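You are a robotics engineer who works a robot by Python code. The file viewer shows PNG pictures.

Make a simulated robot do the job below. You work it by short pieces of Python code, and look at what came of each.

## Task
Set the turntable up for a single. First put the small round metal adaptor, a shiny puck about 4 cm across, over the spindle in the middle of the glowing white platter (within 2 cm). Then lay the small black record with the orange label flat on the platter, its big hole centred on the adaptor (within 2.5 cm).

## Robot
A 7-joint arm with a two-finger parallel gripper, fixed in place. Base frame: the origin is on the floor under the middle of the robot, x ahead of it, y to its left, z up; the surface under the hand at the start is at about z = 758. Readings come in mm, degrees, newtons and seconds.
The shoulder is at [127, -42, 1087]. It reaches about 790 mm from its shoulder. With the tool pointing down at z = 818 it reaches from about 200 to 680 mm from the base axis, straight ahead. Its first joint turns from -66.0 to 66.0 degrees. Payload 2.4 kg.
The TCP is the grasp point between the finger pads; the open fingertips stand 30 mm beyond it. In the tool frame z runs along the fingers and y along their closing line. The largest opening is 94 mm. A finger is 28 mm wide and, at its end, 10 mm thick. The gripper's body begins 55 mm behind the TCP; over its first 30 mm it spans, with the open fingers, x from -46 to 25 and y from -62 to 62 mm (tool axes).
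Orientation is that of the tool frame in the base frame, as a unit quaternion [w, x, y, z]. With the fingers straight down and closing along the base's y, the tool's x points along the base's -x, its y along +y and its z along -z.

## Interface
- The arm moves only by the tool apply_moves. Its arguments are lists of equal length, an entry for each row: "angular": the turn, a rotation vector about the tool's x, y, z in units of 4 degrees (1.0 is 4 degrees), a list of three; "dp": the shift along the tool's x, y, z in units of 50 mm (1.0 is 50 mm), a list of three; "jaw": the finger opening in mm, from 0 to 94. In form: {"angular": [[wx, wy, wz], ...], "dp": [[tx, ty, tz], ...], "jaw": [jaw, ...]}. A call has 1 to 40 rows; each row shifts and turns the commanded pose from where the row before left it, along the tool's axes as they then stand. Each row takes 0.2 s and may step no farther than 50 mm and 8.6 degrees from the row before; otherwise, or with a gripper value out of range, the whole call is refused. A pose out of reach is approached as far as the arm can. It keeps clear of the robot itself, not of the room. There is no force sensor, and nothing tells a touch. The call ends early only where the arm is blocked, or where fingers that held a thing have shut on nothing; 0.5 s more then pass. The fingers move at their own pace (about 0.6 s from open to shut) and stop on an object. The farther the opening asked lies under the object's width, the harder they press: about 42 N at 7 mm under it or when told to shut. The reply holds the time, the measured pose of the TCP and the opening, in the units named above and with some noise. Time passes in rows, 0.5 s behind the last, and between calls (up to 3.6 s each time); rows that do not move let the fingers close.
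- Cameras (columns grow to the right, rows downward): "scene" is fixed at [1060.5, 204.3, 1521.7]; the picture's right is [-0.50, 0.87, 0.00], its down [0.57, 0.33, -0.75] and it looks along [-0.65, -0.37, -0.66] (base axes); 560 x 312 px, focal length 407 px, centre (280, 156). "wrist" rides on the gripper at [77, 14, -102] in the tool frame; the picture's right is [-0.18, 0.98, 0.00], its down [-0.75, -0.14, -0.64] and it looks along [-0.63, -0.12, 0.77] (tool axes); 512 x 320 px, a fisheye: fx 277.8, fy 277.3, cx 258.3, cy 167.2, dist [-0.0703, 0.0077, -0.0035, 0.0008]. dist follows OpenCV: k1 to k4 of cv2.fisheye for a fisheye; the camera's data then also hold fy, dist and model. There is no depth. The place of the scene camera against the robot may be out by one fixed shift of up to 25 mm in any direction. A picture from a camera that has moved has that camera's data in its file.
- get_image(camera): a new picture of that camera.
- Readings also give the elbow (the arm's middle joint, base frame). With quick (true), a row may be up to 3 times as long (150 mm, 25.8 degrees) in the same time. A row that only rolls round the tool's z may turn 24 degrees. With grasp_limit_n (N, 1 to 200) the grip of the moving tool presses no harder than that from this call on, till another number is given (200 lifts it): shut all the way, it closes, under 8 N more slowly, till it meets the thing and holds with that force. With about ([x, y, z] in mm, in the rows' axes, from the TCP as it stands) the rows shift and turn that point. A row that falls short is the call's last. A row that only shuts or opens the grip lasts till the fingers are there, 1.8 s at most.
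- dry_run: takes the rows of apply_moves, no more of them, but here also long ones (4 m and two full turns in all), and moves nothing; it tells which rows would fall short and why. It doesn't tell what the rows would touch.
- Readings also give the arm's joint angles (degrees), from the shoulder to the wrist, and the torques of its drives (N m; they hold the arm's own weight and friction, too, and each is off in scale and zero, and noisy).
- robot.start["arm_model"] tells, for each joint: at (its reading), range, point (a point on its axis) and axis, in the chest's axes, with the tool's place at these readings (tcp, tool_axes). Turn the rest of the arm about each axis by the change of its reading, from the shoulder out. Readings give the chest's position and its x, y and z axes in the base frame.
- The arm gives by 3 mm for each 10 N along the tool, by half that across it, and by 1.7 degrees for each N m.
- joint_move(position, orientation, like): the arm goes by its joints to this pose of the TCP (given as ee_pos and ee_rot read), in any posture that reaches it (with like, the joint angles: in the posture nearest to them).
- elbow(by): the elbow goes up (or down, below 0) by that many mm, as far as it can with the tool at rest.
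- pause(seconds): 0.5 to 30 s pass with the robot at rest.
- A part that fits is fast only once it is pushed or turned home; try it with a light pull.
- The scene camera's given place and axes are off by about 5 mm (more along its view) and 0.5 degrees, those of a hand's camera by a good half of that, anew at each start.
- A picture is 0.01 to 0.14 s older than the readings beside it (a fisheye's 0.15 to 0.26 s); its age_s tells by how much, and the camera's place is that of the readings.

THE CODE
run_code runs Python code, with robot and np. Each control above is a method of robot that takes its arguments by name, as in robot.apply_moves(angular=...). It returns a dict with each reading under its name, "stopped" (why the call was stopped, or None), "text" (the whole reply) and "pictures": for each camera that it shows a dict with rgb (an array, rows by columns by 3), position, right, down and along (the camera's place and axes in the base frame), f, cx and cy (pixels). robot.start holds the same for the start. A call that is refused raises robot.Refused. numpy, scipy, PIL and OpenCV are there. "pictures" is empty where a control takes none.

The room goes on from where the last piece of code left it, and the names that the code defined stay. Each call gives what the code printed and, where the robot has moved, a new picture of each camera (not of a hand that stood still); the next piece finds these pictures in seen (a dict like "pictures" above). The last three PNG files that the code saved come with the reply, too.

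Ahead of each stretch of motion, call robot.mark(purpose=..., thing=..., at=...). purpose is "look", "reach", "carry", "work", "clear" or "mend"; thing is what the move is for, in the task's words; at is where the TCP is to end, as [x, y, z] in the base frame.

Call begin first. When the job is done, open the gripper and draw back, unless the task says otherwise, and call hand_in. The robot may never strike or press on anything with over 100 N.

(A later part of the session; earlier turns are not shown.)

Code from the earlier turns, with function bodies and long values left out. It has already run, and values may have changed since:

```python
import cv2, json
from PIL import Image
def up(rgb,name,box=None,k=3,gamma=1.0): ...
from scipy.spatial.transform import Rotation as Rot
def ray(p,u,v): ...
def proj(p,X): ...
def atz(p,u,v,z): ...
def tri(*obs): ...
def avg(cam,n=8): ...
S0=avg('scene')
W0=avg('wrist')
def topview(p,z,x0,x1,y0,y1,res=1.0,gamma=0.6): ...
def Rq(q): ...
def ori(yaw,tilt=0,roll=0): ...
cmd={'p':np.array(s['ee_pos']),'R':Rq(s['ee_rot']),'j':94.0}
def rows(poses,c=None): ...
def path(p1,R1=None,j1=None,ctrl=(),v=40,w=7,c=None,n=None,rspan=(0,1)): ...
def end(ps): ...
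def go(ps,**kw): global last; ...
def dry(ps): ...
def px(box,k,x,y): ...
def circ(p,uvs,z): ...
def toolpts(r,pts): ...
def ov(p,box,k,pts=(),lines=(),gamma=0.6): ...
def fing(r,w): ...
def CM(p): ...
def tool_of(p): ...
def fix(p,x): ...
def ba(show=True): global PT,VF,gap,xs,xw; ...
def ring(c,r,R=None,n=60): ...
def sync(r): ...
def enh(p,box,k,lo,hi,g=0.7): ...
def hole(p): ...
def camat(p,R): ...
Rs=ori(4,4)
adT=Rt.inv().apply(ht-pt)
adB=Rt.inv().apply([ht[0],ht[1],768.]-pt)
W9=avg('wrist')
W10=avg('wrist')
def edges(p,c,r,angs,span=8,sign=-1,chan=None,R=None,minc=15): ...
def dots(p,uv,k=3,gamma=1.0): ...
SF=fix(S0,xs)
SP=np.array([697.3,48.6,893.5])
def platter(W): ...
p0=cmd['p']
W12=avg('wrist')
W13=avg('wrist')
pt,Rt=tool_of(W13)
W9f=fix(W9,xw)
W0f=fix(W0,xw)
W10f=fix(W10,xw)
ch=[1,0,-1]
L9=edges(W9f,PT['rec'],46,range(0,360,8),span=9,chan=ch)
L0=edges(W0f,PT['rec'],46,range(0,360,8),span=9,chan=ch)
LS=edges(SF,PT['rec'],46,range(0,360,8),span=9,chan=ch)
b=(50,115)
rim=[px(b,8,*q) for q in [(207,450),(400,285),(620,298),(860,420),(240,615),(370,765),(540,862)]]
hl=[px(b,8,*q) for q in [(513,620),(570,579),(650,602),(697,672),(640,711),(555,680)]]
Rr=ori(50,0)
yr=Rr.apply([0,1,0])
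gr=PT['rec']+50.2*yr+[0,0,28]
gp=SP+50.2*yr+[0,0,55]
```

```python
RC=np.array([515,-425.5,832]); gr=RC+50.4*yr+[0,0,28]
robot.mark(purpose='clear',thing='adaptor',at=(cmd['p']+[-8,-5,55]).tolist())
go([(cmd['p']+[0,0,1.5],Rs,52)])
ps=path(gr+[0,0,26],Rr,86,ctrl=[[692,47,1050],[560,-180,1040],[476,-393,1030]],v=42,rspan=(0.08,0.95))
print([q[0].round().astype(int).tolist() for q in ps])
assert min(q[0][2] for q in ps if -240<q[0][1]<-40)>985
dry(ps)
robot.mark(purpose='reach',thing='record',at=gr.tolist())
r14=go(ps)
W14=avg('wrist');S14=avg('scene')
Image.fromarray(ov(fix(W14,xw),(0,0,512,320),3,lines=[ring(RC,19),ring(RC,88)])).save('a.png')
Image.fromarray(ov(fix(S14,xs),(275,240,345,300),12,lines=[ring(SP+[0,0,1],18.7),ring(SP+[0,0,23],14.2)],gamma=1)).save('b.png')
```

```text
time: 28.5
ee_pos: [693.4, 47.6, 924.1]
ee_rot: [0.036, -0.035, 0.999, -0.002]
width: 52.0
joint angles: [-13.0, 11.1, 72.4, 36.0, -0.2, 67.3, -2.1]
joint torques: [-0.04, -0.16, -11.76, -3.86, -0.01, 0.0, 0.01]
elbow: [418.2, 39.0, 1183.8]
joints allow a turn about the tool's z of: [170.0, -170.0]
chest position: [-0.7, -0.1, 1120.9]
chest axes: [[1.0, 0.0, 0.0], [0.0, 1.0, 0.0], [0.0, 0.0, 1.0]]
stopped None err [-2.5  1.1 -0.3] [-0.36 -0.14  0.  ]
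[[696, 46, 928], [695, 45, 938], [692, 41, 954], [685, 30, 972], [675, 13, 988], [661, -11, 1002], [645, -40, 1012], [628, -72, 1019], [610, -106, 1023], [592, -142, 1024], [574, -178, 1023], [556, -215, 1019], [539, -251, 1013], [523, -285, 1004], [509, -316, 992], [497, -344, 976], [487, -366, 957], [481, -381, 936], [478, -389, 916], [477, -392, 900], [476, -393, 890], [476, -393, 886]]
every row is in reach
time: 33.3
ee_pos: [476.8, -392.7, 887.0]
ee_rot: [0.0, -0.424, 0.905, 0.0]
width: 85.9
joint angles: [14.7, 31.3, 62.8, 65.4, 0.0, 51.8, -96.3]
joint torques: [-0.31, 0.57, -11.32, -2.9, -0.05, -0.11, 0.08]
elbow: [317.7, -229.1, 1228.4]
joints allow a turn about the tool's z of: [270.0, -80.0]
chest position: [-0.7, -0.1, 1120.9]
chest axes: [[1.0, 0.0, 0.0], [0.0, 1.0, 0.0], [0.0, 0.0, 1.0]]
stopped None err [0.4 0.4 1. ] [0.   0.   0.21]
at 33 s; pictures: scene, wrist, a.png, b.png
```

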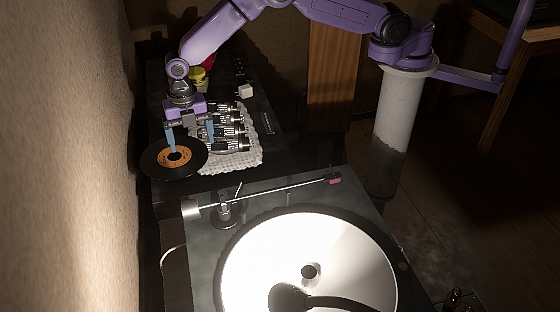

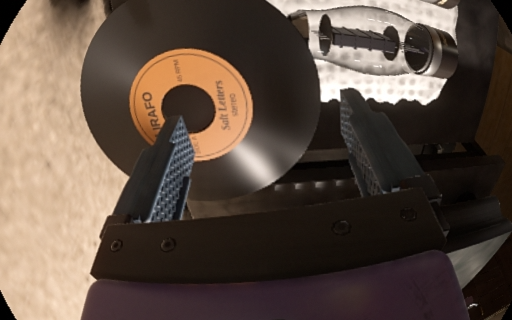

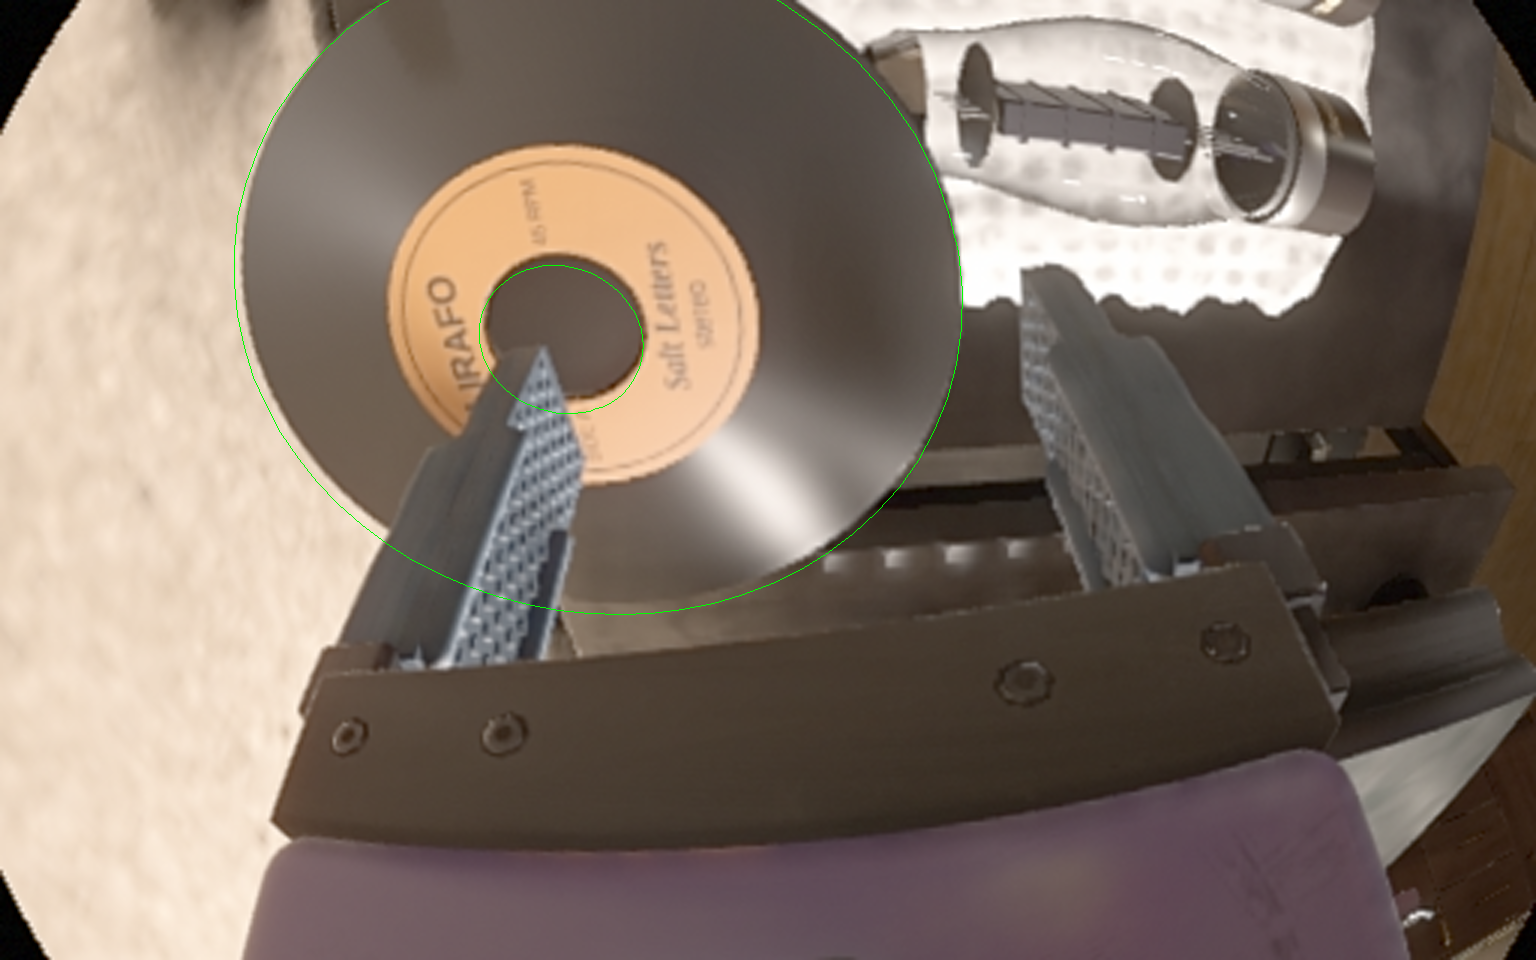

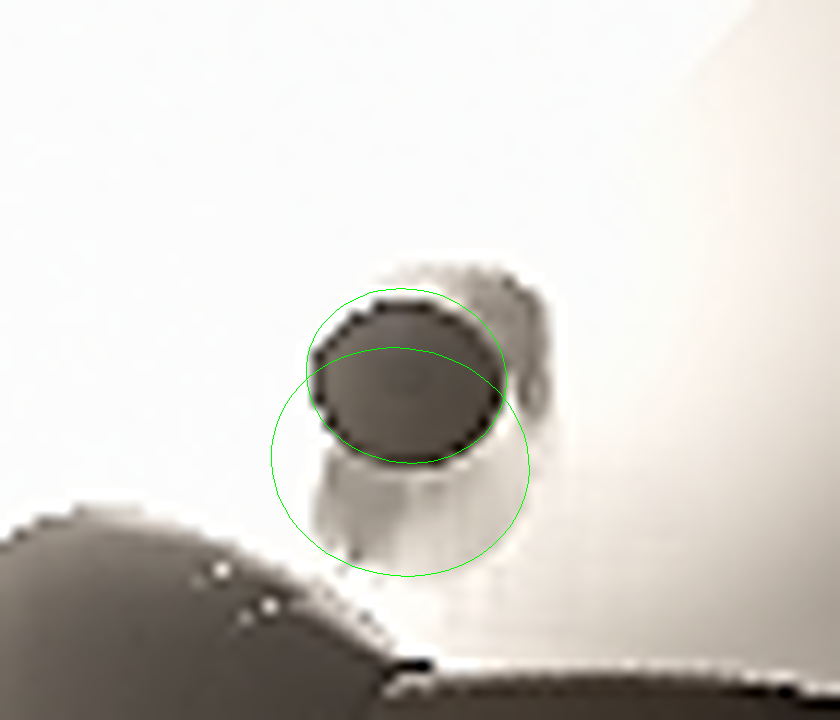

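```python
W14f=fix(W14,xw)
A=list(range(50,290,6))
Lb=edges(W14f,RC,44,A,span=8,chan=ch); Hb=edges(W14f,RC,19,range(70,300,8),span=8,chan=ch,sign=1); Rb=edges(W14f,RC,88,list(range(100,180,4))+list(range(290,370,4)),span=6,sign=1)
for z in (827,829,831,833): print(z,'label',circ(W14f,Lb,z),'hole',circ(W14f,Hb,z),'rim',circ(W14f,Rb,z))
print(tool_of(W14)[0])
Image.fromarray(dots(W14,np.r_[Lb,Hb,Rb])).save('a.png')
Image.fromarray(enh(W14,(145,70,235,160),11,10,130)).save('b.png')
Image.fromarray(ov(fix(S14,xs),(130,100,240,190),11,lines=fing(r14,88))).save('c.png')
```

```text
827 label (array([ 514.66, -425.79,   44.09]), np.float64(0.29)) hole (array([ 514.75, -425.97,   19.23]), np.float64(0.18)) rim (array([ 515.03, -425.64,   89.04]), np.float64(8.45))
829 label (array([ 513.46, -426.01,   43.55]), np.float64(0.29)) hole (array([ 513.56, -426.18,   18.99]), np.float64(0.17)) rim (array([ 513.83, -425.86,   87.94]), np.float64(8.34))
831 label (array([ 512.27, -426.23,   43.01]), np.float64(0.28)) hole (array([ 512.36, -426.4 ,   18.75]), np.float64(0.17)) rim (array([ 512.63, -426.08,   86.84]), np.float64(8.24))
833 label (array([ 511.08, -426.45,   42.46]), np.float64(0.28)) hole (array([ 511.17, -426.62,   18.51]), np.float64(0.17)) rim (array([ 511.44, -426.3 ,   85.75]), np.float64(8.14))
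[ 477.5512064  -391.46323639  885.76109148]
at 33 s; pictures: a.png, b.png, c.png
```

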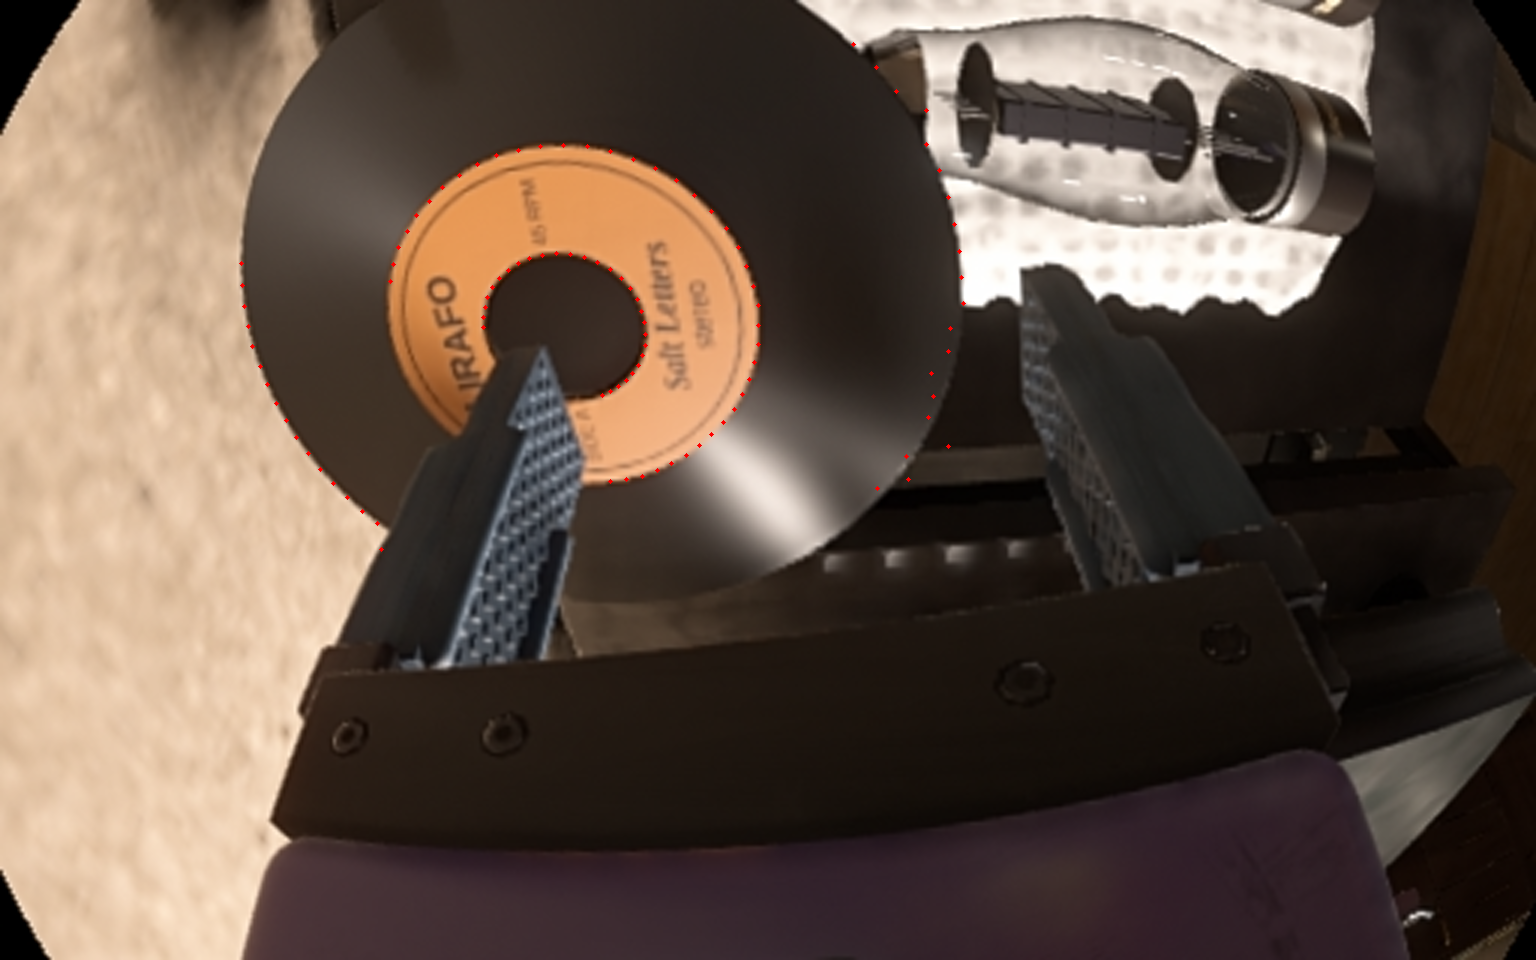

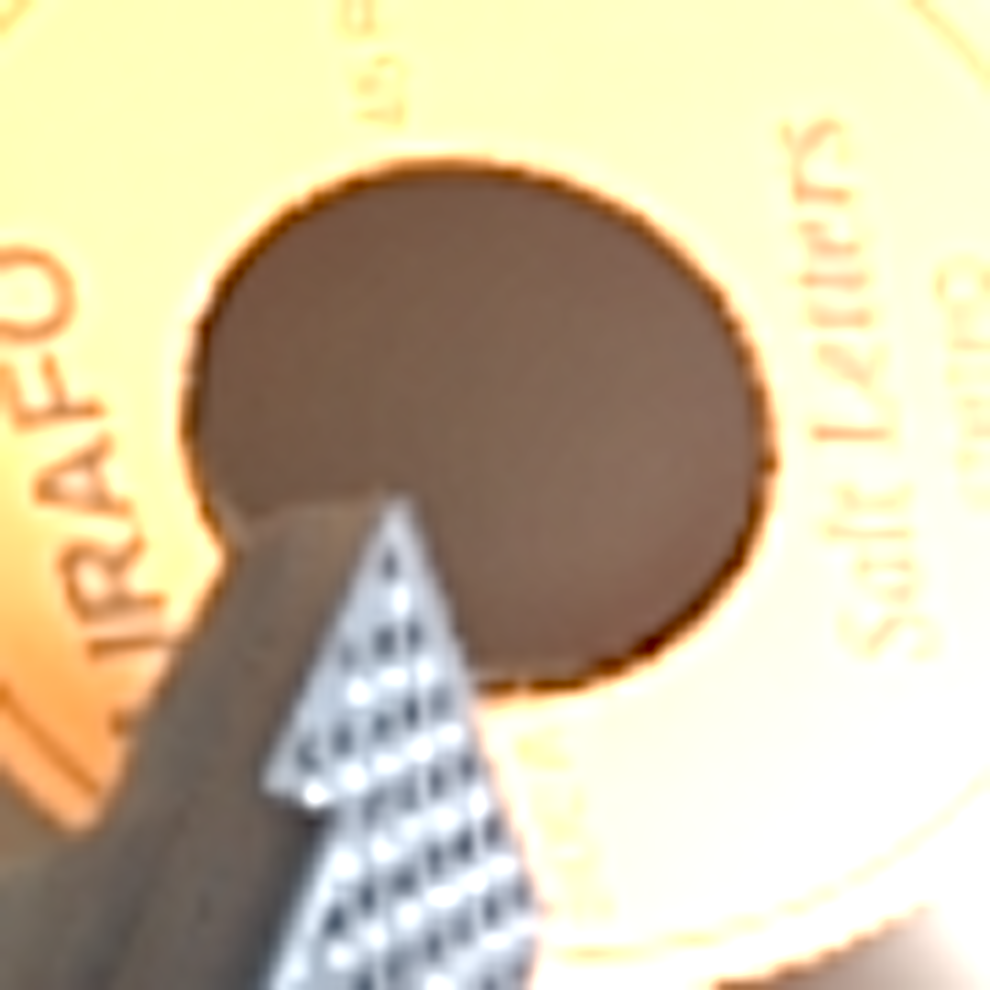

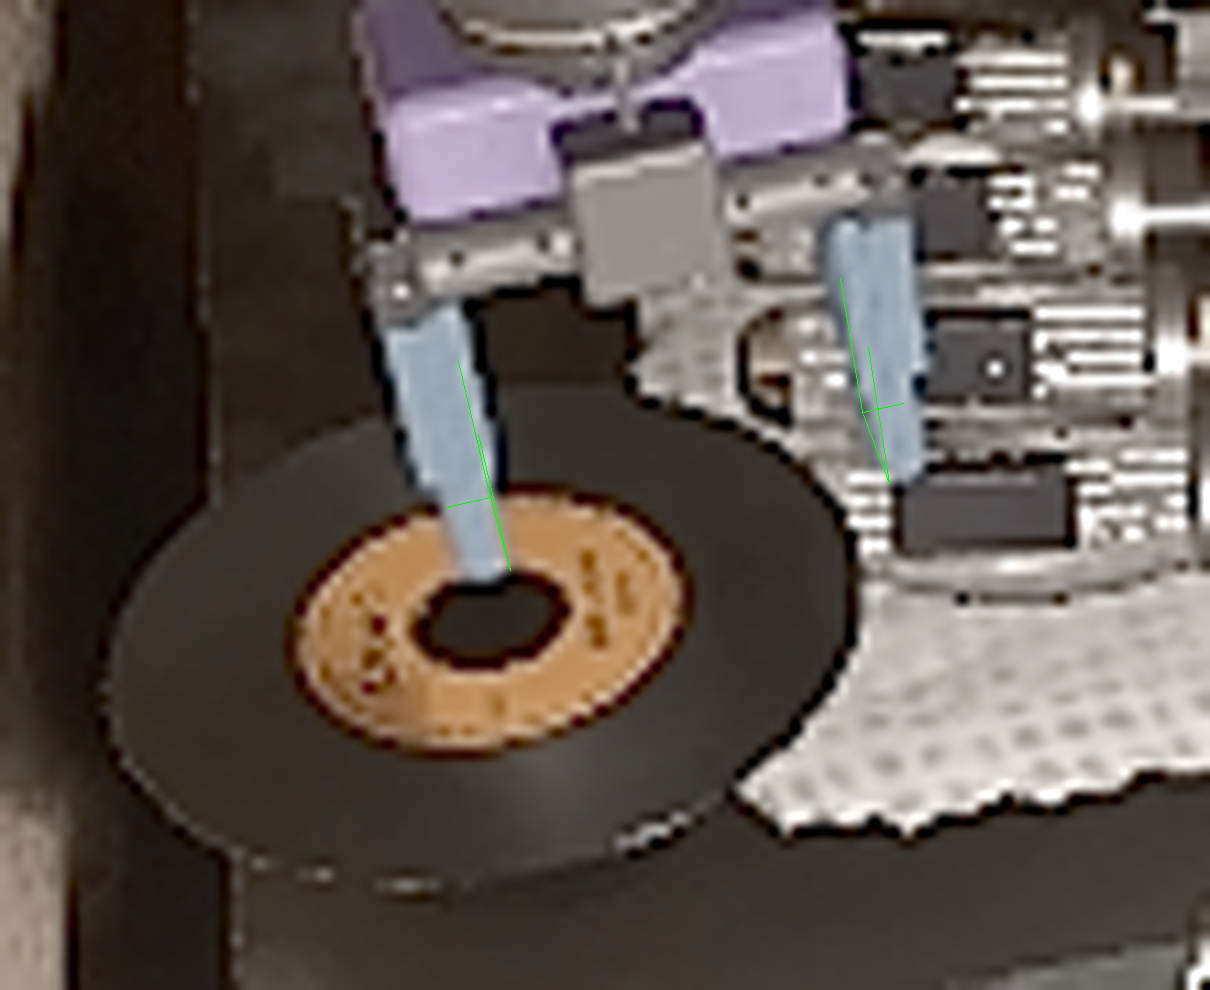

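```python
tb=tri((W14f,1172/3,130/3),(W9f,388/3,298/3)); print('tube axis',tb, 'u',tb[0][:2].sum()/2**.5)
Rg=Rot.from_rotvec(np.radians(2)*np.cross([0,0,1],yr))*Rr
print('tool y',Rg.apply([0,1,0]))
assert Rg.apply([0,1,0])[2]<0 and tb[0][:2].sum()/2**.5<32
tipT=np.array([0,-42,30.])
tip=cmd['p']+Rr.apply(tipT)+[-2.95,-2.24,-26.8]
pg=tip-Rg.apply(tipT)
r15=go(path(pg,Rg,83,ctrl=[pg+[0,0,14]],n=6,rspan=(0,.7)),grasp_limit_n=8)
W15=avg('wrist')
def recT(W,c,R=None,show=True):
    Wf=fix(W,xw); pt,Rt=tool_of(W)
    E=edges(Wf,c,43.5,range(70,275,5),span=6,chan=ch,R=R)
    zs=[c[2]-4,c[2]+4]; C=np.array([circ(Wf,E,z)[0] for z in zs]); t=(C[0,2]-43.4)/(C[0,2]-C[1,2])
    X=np.r_[C[0,:2]+t*(C[1,:2]-C[0,:2]),zs[0]+8*t]
    print('record',X.round(2),'in tool',Rt.inv().apply(X-pt).round(2),'fit',circ(Wf,E,X[2])[1]); return X
X=recT(W15,np.array([513.2,-426.1,829.5]))
Image.fromarray(ov(fix(W15,xw),(100,50,400,230),5,lines=[ring(X,19),ring(X,87.5)])).save('a.png')
```

```text
tube axis (array([ 387.3, -346.9,  807.8]), [np.float64(1.5), np.float64(1.5)]) u 28.567113959936542
tool y [-0.76557779  0.64239604 -0.0348995 ]
time: 34.7
ee_pos: [472.2, -393.6, 858.8]
ee_rot: [0.005, -0.424, 0.906, -0.017]
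width: 81.7
joint angles: [14.2, 32.4, 64.9, 67.6, 0.1, 45.5, -96.8]
joint torques: [0.27, 0.1, -10.96, -3.2, -0.06, -0.13, -0.03]
elbow: [319.6, -234.5, 1218.5]
joints allow a turn about the tool's z of: [270.0, -80.0]
chest position: [-0.7, -0.1, 1120.9]
chest axes: [[1.0, 0.0, 0.0], [0.0, 1.0, 0.0], [0.0, 0.0, 1.0]]
stopped None err [-0.5  1.1  1.1] [-0.24  0.19  0.15]
record [ 513.09 -427.17  828.77] in tool [ -0.3  -51.16  31.65] fit 0.46
at 35 s; pictures: scene, wrist, a.png
```

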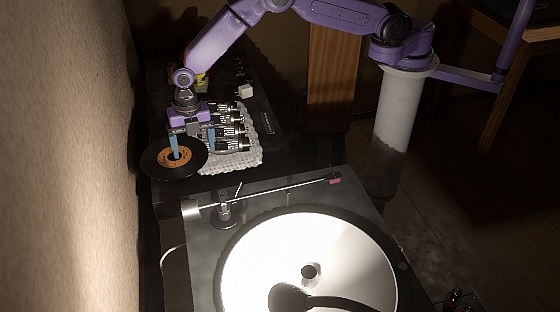

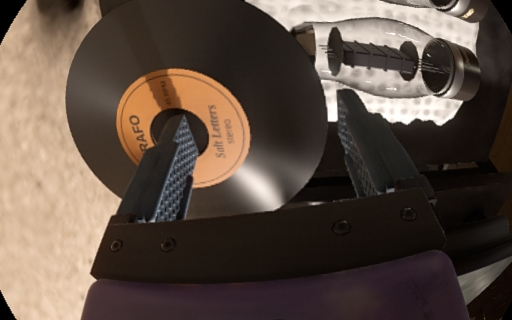

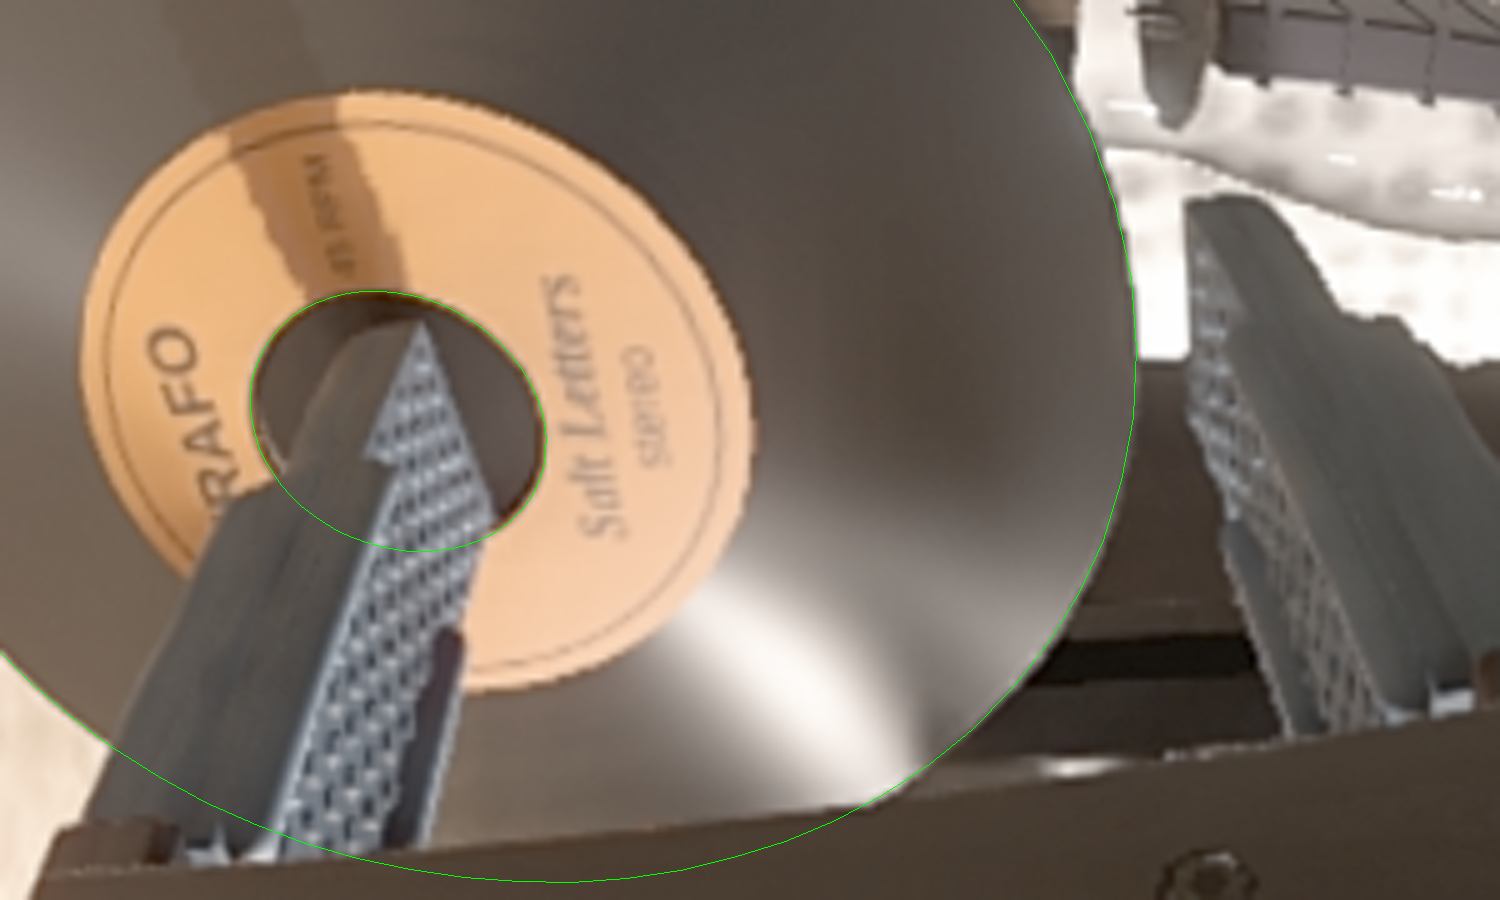

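```python
r16=go(path(cmd['p']-0.6*yr+[0,0,-3.4],n=3))
W16=avg('wrist'); X=recT(W16,X)
Image.fromarray(ov(fix(W16,xw),(100,50,400,230),5)).save('a.png')
```

```text
time: 35.5
ee_pos: [472.9, -396.0, 858.1]
ee_rot: [0.007, -0.424, 0.906, -0.018]
width: 81.7
joint angles: [14.3, 32.3, 65.3, 67.3, 0.2, 45.2, -96.9]
joint torques: [-0.38, 0.48, -10.34, -2.51, -0.06, -0.14, 0.0]
elbow: [319.0, -230.6, 1219.8]
joints allow a turn about the tool's z of: [270.0, -80.0]
chest position: [-0.7, -0.1, 1120.9]
chest axes: [[1.0, 0.0, 0.0], [0.0, 1.0, 0.0], [0.0, 0.0, 1.0]]
stopped None err [-0.2 -0.9  3.8] [-0.25 -0.06  0.16]
record [ 512.82 -428.05  831.27] in tool [ -0.26 -50.54  28.3 ] fit 0.29
at 36 s; pictures: scene, wrist, a.png
```

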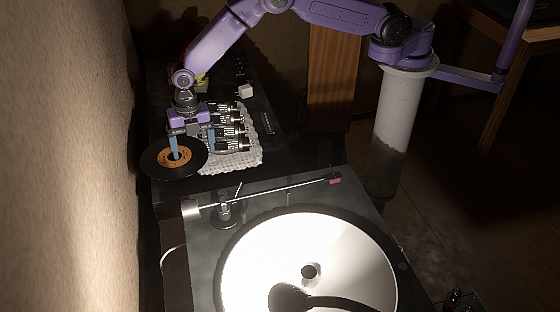

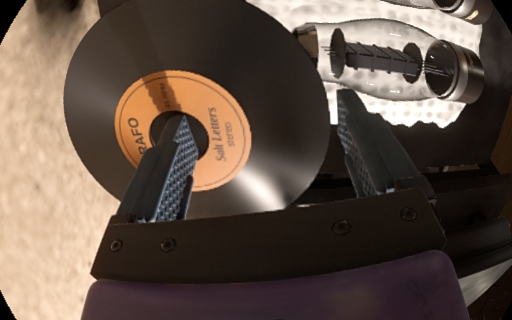

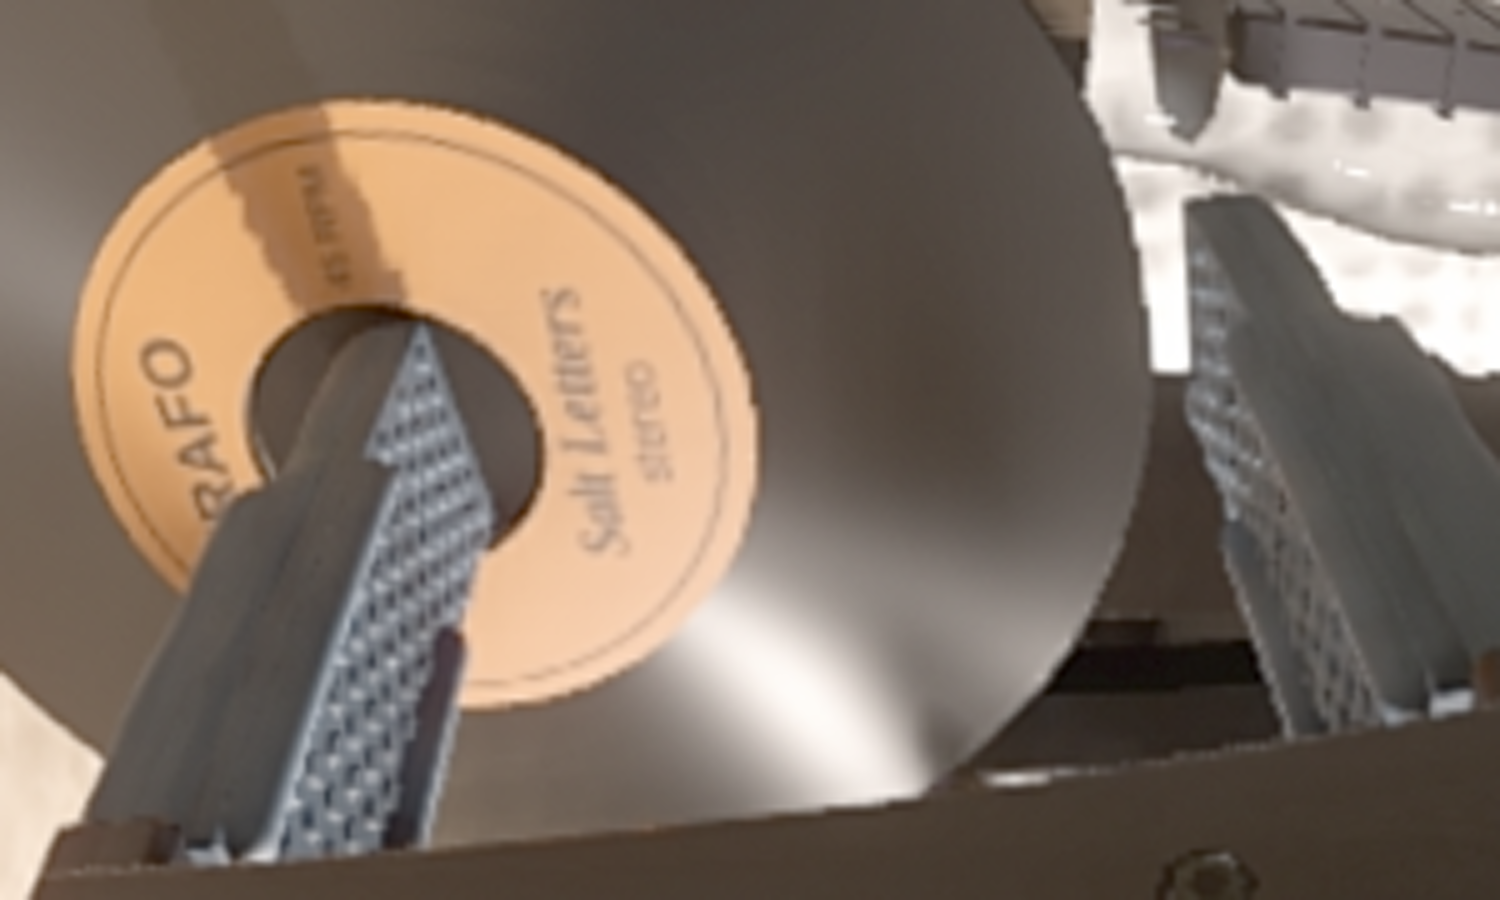

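```python
q=cmd['p']+[0,0,-0.8]
r17=go([(q,Rg,82)]+[(q,Rg,66)]*5)
W17=avg('wrist'); X=recT(W17,X)
Image.fromarray(ov(fix(W17,xw),(100,50,400,230),5)).save('a.png')
if r17['width']>70:
    robot.mark(purpose='carry',thing='record',at=(SP+50.4*yr+[0,0,55]).tolist())
    r18=go(path(cmd['p']+[0,0,7],n=3))
    W18=avg('wrist'); X=recT(W18,X+[0,0,4])
    Image.fromarray(ov(fix(W18,xw),(100,50,400,230),5)).save('b.png')
```

```text
time: 37.7
ee_pos: [475.2, -394.7, 857.0]
ee_rot: [0.01, -0.424, 0.905, -0.02]
width: 73.2
joint angles: [14.3, 32.4, 65.3, 67.5, 0.4, 44.7, -97.0]
joint torques: [-0.25, -0.23, -8.5, -1.72, -0.06, 0.22, -0.03]
elbow: [319.0, -230.6, 1219.8]
joints allow a turn about the tool's z of: [270.0, -80.0]
chest position: [-0.8, -0.1, 1120.9]
chest axes: [[1.0, 0.0, 0.0001], [0.0, 1.0, 0.0], [-0.0001, 0.0, 1.0]]
stopped None err [2.1 0.4 3.5] [-0.31 -0.47  0.21]
record [ 513.29 -428.67  831.78] in tool [  0.43 -50.2   28.28] fit 0.32
time: 38.7
ee_pos: [472.9, -396.6, 860.4]
ee_rot: [0.007, -0.423, 0.906, -0.016]
width: 73.2
joint angles: [14.4, 32.2, 64.7, 67.5, 0.4, 45.7, -97.0]
joint torques: [-0.26, 0.03, -11.26, -3.24, -0.06, 0.02, 0.06]
elbow: [318.5, -233.3, 1220.2]
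joints allow a turn about the tool's z of: [270.0, -80.0]
chest position: [-0.7, -0.1, 1120.9]
chest axes: [[1.0, 0.0, 0.0], [0.0, 1.0, 0.0], [0.0, 0.0, 1.0]]
stopped None err [-0.2 -1.5 -0.1] [-0.04  0.03  0.05]
record [ 513.1  -428.59  835.56] in tool [  0.41 -50.21  28.04] fit 0.25
at 39 s; pictures: scene, wrist, a.png, b.png
```

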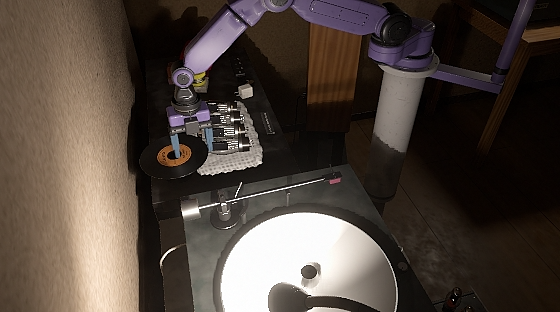

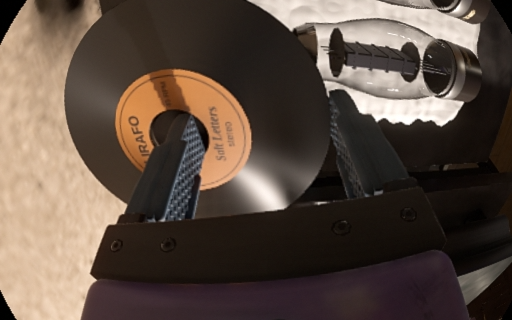

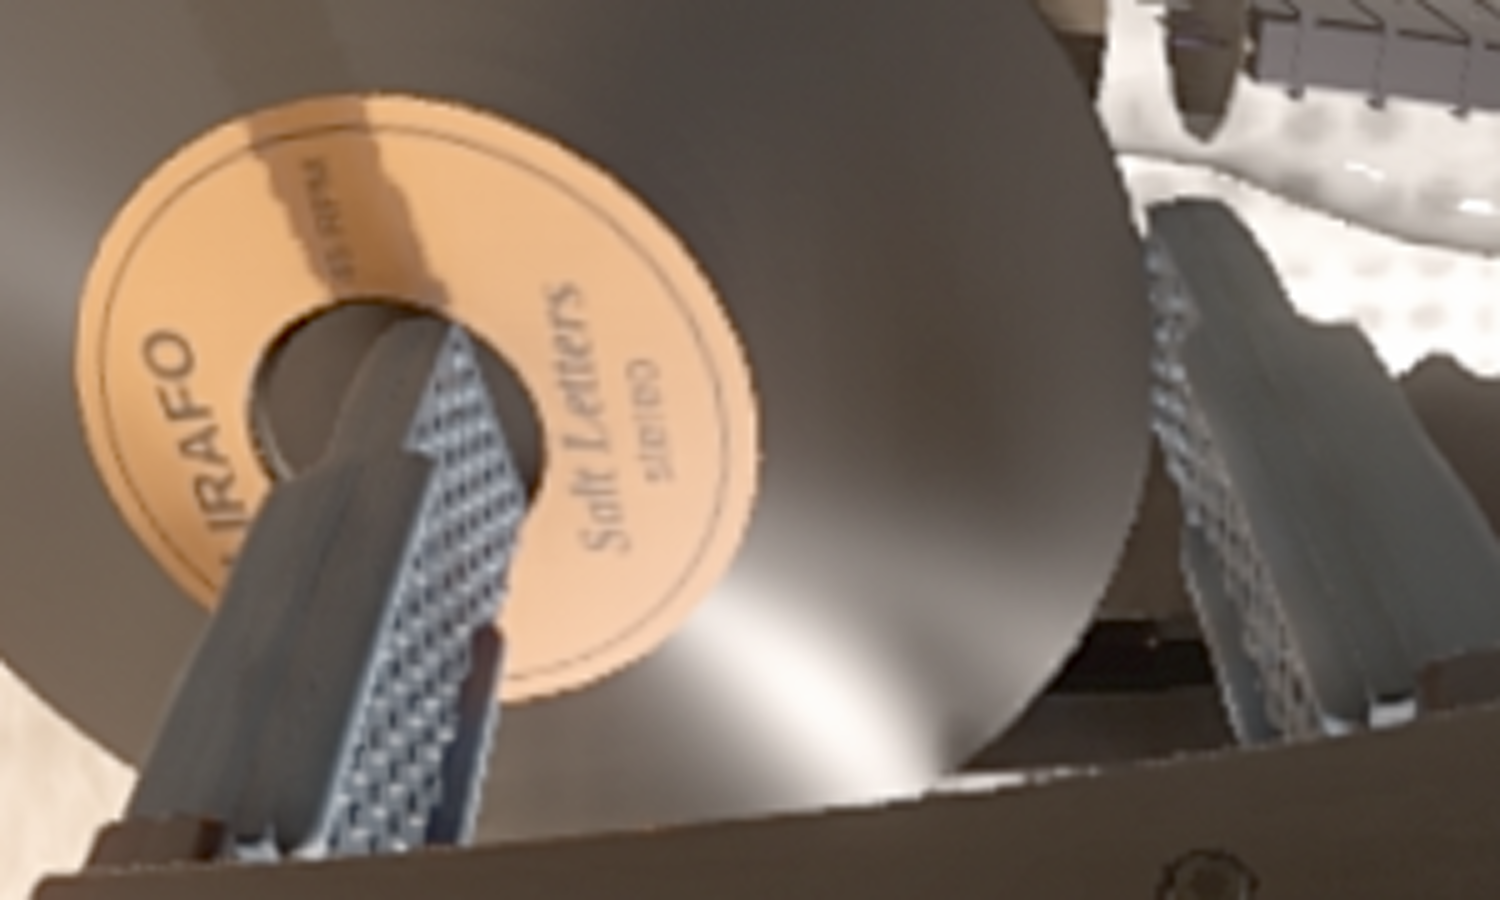

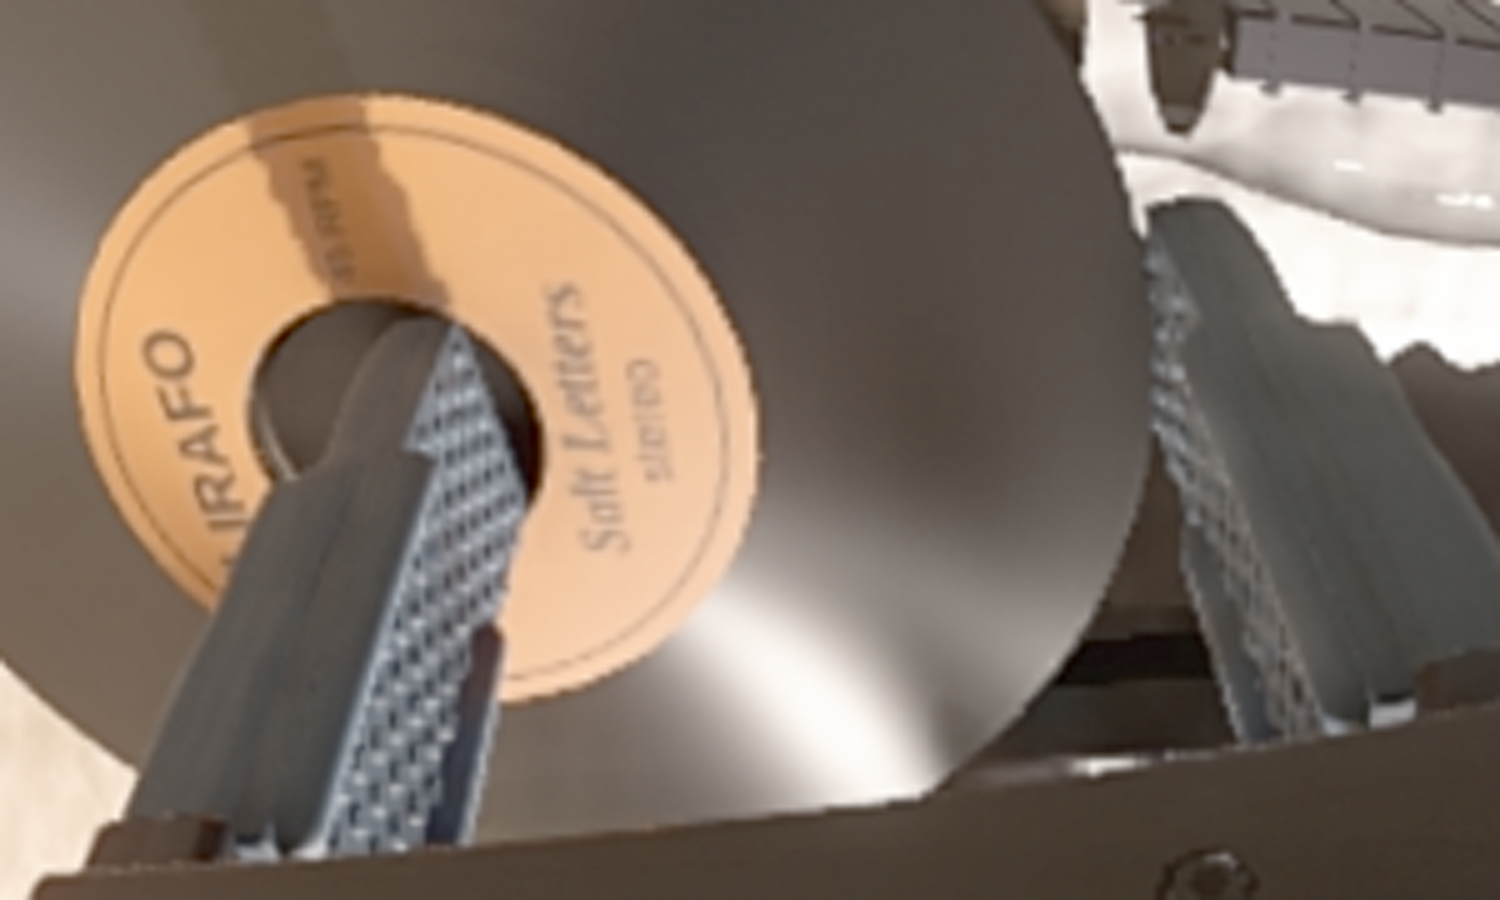

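```python
def shift(A,B,box):
    t=np.asarray(A['rgb'],np.float32)[box[1]:box[3],box[0]:box[2],0].copy()
    M=np.array([[1,0,box[0]],[0,1,box[1]]],np.float32)
    _,M=cv2.findTransformECC(t,np.asarray(B['rgb'],np.float32)[...,0].copy(),M,cv2.MOTION_TRANSLATION); return (M[:,2]-box[:2]).round(3)
for bx in [(108,80,146,150),(212,90,258,185)]: print(shift(W17,W18,bx))
recTool=np.array([0.4,-50.2,28.2])
SP=np.array([697.6,48.4,894.3])
gp=SP+[0,0,27]-Rg.apply(recTool); print(gp)
ps=path(gp+[0,0,20],Rg,66,ctrl=[[468,-390,1060],[480,-330,1050],[620,20,1030]],v=30)
print(len(ps),[q[0].round().astype(int).tolist() for q in ps])
obst=[np.array([458,6,932.])*(1-t)+np.array([700,-232,935.])*t for t in np.linspace(0,1,30)]+[np.array([573,-175,918.])]+[np.array([365,0,876.])*(1-t)+np.array([650,-285,876.])*t for t in np.linspace(0,1,30)]
print('clear',min((q[0]+Rg.apply(recTool))[2]-o[2] for q in ps for o in obst if np.linalg.norm((q[0]+Rg.apply(recTool)-o)[:2])<125))
dry(ps)
```

```text
[-0.03   0.217]
[-0.025 -0.015]
[658.67119526  81.58730861 947.73086659]
32 [[473, -395, 862], [473, -395, 868], [473, -395, 876], [473, -394, 888], [472, -393, 902], [472, -391, 919], [473, -387, 938], [474, -381, 958], [477, -370, 978], [481, -354, 997], [488, -333, 1011], [496, -309, 1020], [505, -283, 1026], [515, -256, 1029], [526, -228, 1031], [536, -200, 1031], [547, -173, 1030], [558, -145, 1027], [569, -119, 1025], [579, -93, 1021], [590, -68, 1017], [600, -44, 1013], [609, -21, 1008], [619, -1, 1003], [627, 18, 998], [635, 35, 993], [642, 49, 987], [647, 61, 982], [652, 70, 977], [656, 77, 972], [658, 80, 969], [659, 82, 968]]
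clear 43.07528399315174
every row is in reach
at 39 s; pictures: scene, wrist
```

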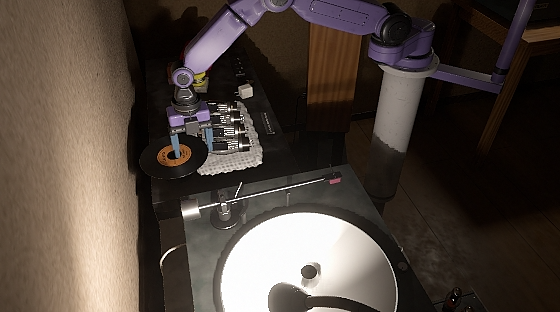

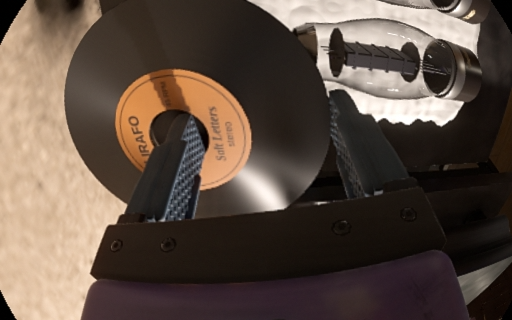

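```python
r=robot.pause(seconds=1.5); print(r['width'])
W19=avg('wrist')
for bx in [(108,80,146,150),(212,90,258,185)]: print(shift(W18,W19,bx))
X=recT(W19,X)
```

```text
73.2
[-0.025  0.077]
[-0.025 -0.028]
record [ 513.36 -428.6   835.54] in tool [  0.38 -50.22  28.18] fit 0.23
at 40 s; pictures: scene, wrist
```

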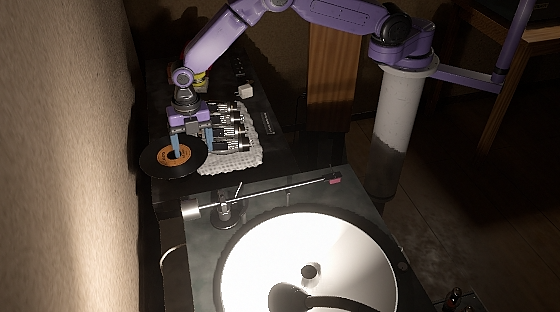

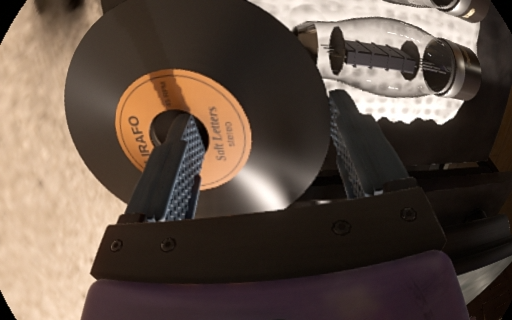

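```python
robot.mark(purpose='carry',thing='record',at=gp.tolist())
r20=go(ps)
W20=avg('wrist');S20=avg('scene')
pt,Rt=tool_of(W20); X=recT(W20,pt+Rt.apply(recTool))
Image.fromarray(ov(fix(W20,xw),(0,0,512,320),3,lines=[ring(SP,151.6),ring(SP+[0,0,22.5],14.2)],gamma=.8)).save('a.png')
Image.fromarray(ov(fix(S20,xs),(240,190,380,312),8,lines=[ring(X,43.4),ring(X,87.5)],gamma=.8)).save('b.png')
```

```text
time: 46.9
ee_pos: [656.2, 83.1, 968.9]
ee_rot: [0.007, -0.423, 0.906, -0.017]
width: 73.2
joint angles: [-17.2, 12.1, 60.3, 51.4, -1.7, 66.9, -44.3]
joint torques: [-0.41, 0.24, -11.81, -3.38, -0.05, -0.11, 0.02]
elbow: [393.5, 64.5, 1241.7]
joints allow a turn about the tool's z of: [220.0, -130.0]
chest position: [-0.7, -0.1, 1120.9]
chest axes: [[1.0, 0.0, 0.0], [0.0, 1.0, 0.0], [0.0, 0.0, 1.0]]
stopped None err [-2.5  1.5  1.2] [-0.14 -0.02  0.05]
record [699.47  52.32 939.56] in tool [ -3.57 -50.71  32.68] fit 1.46
at 47 s; pictures: scene, wrist, a.png, b.png
```

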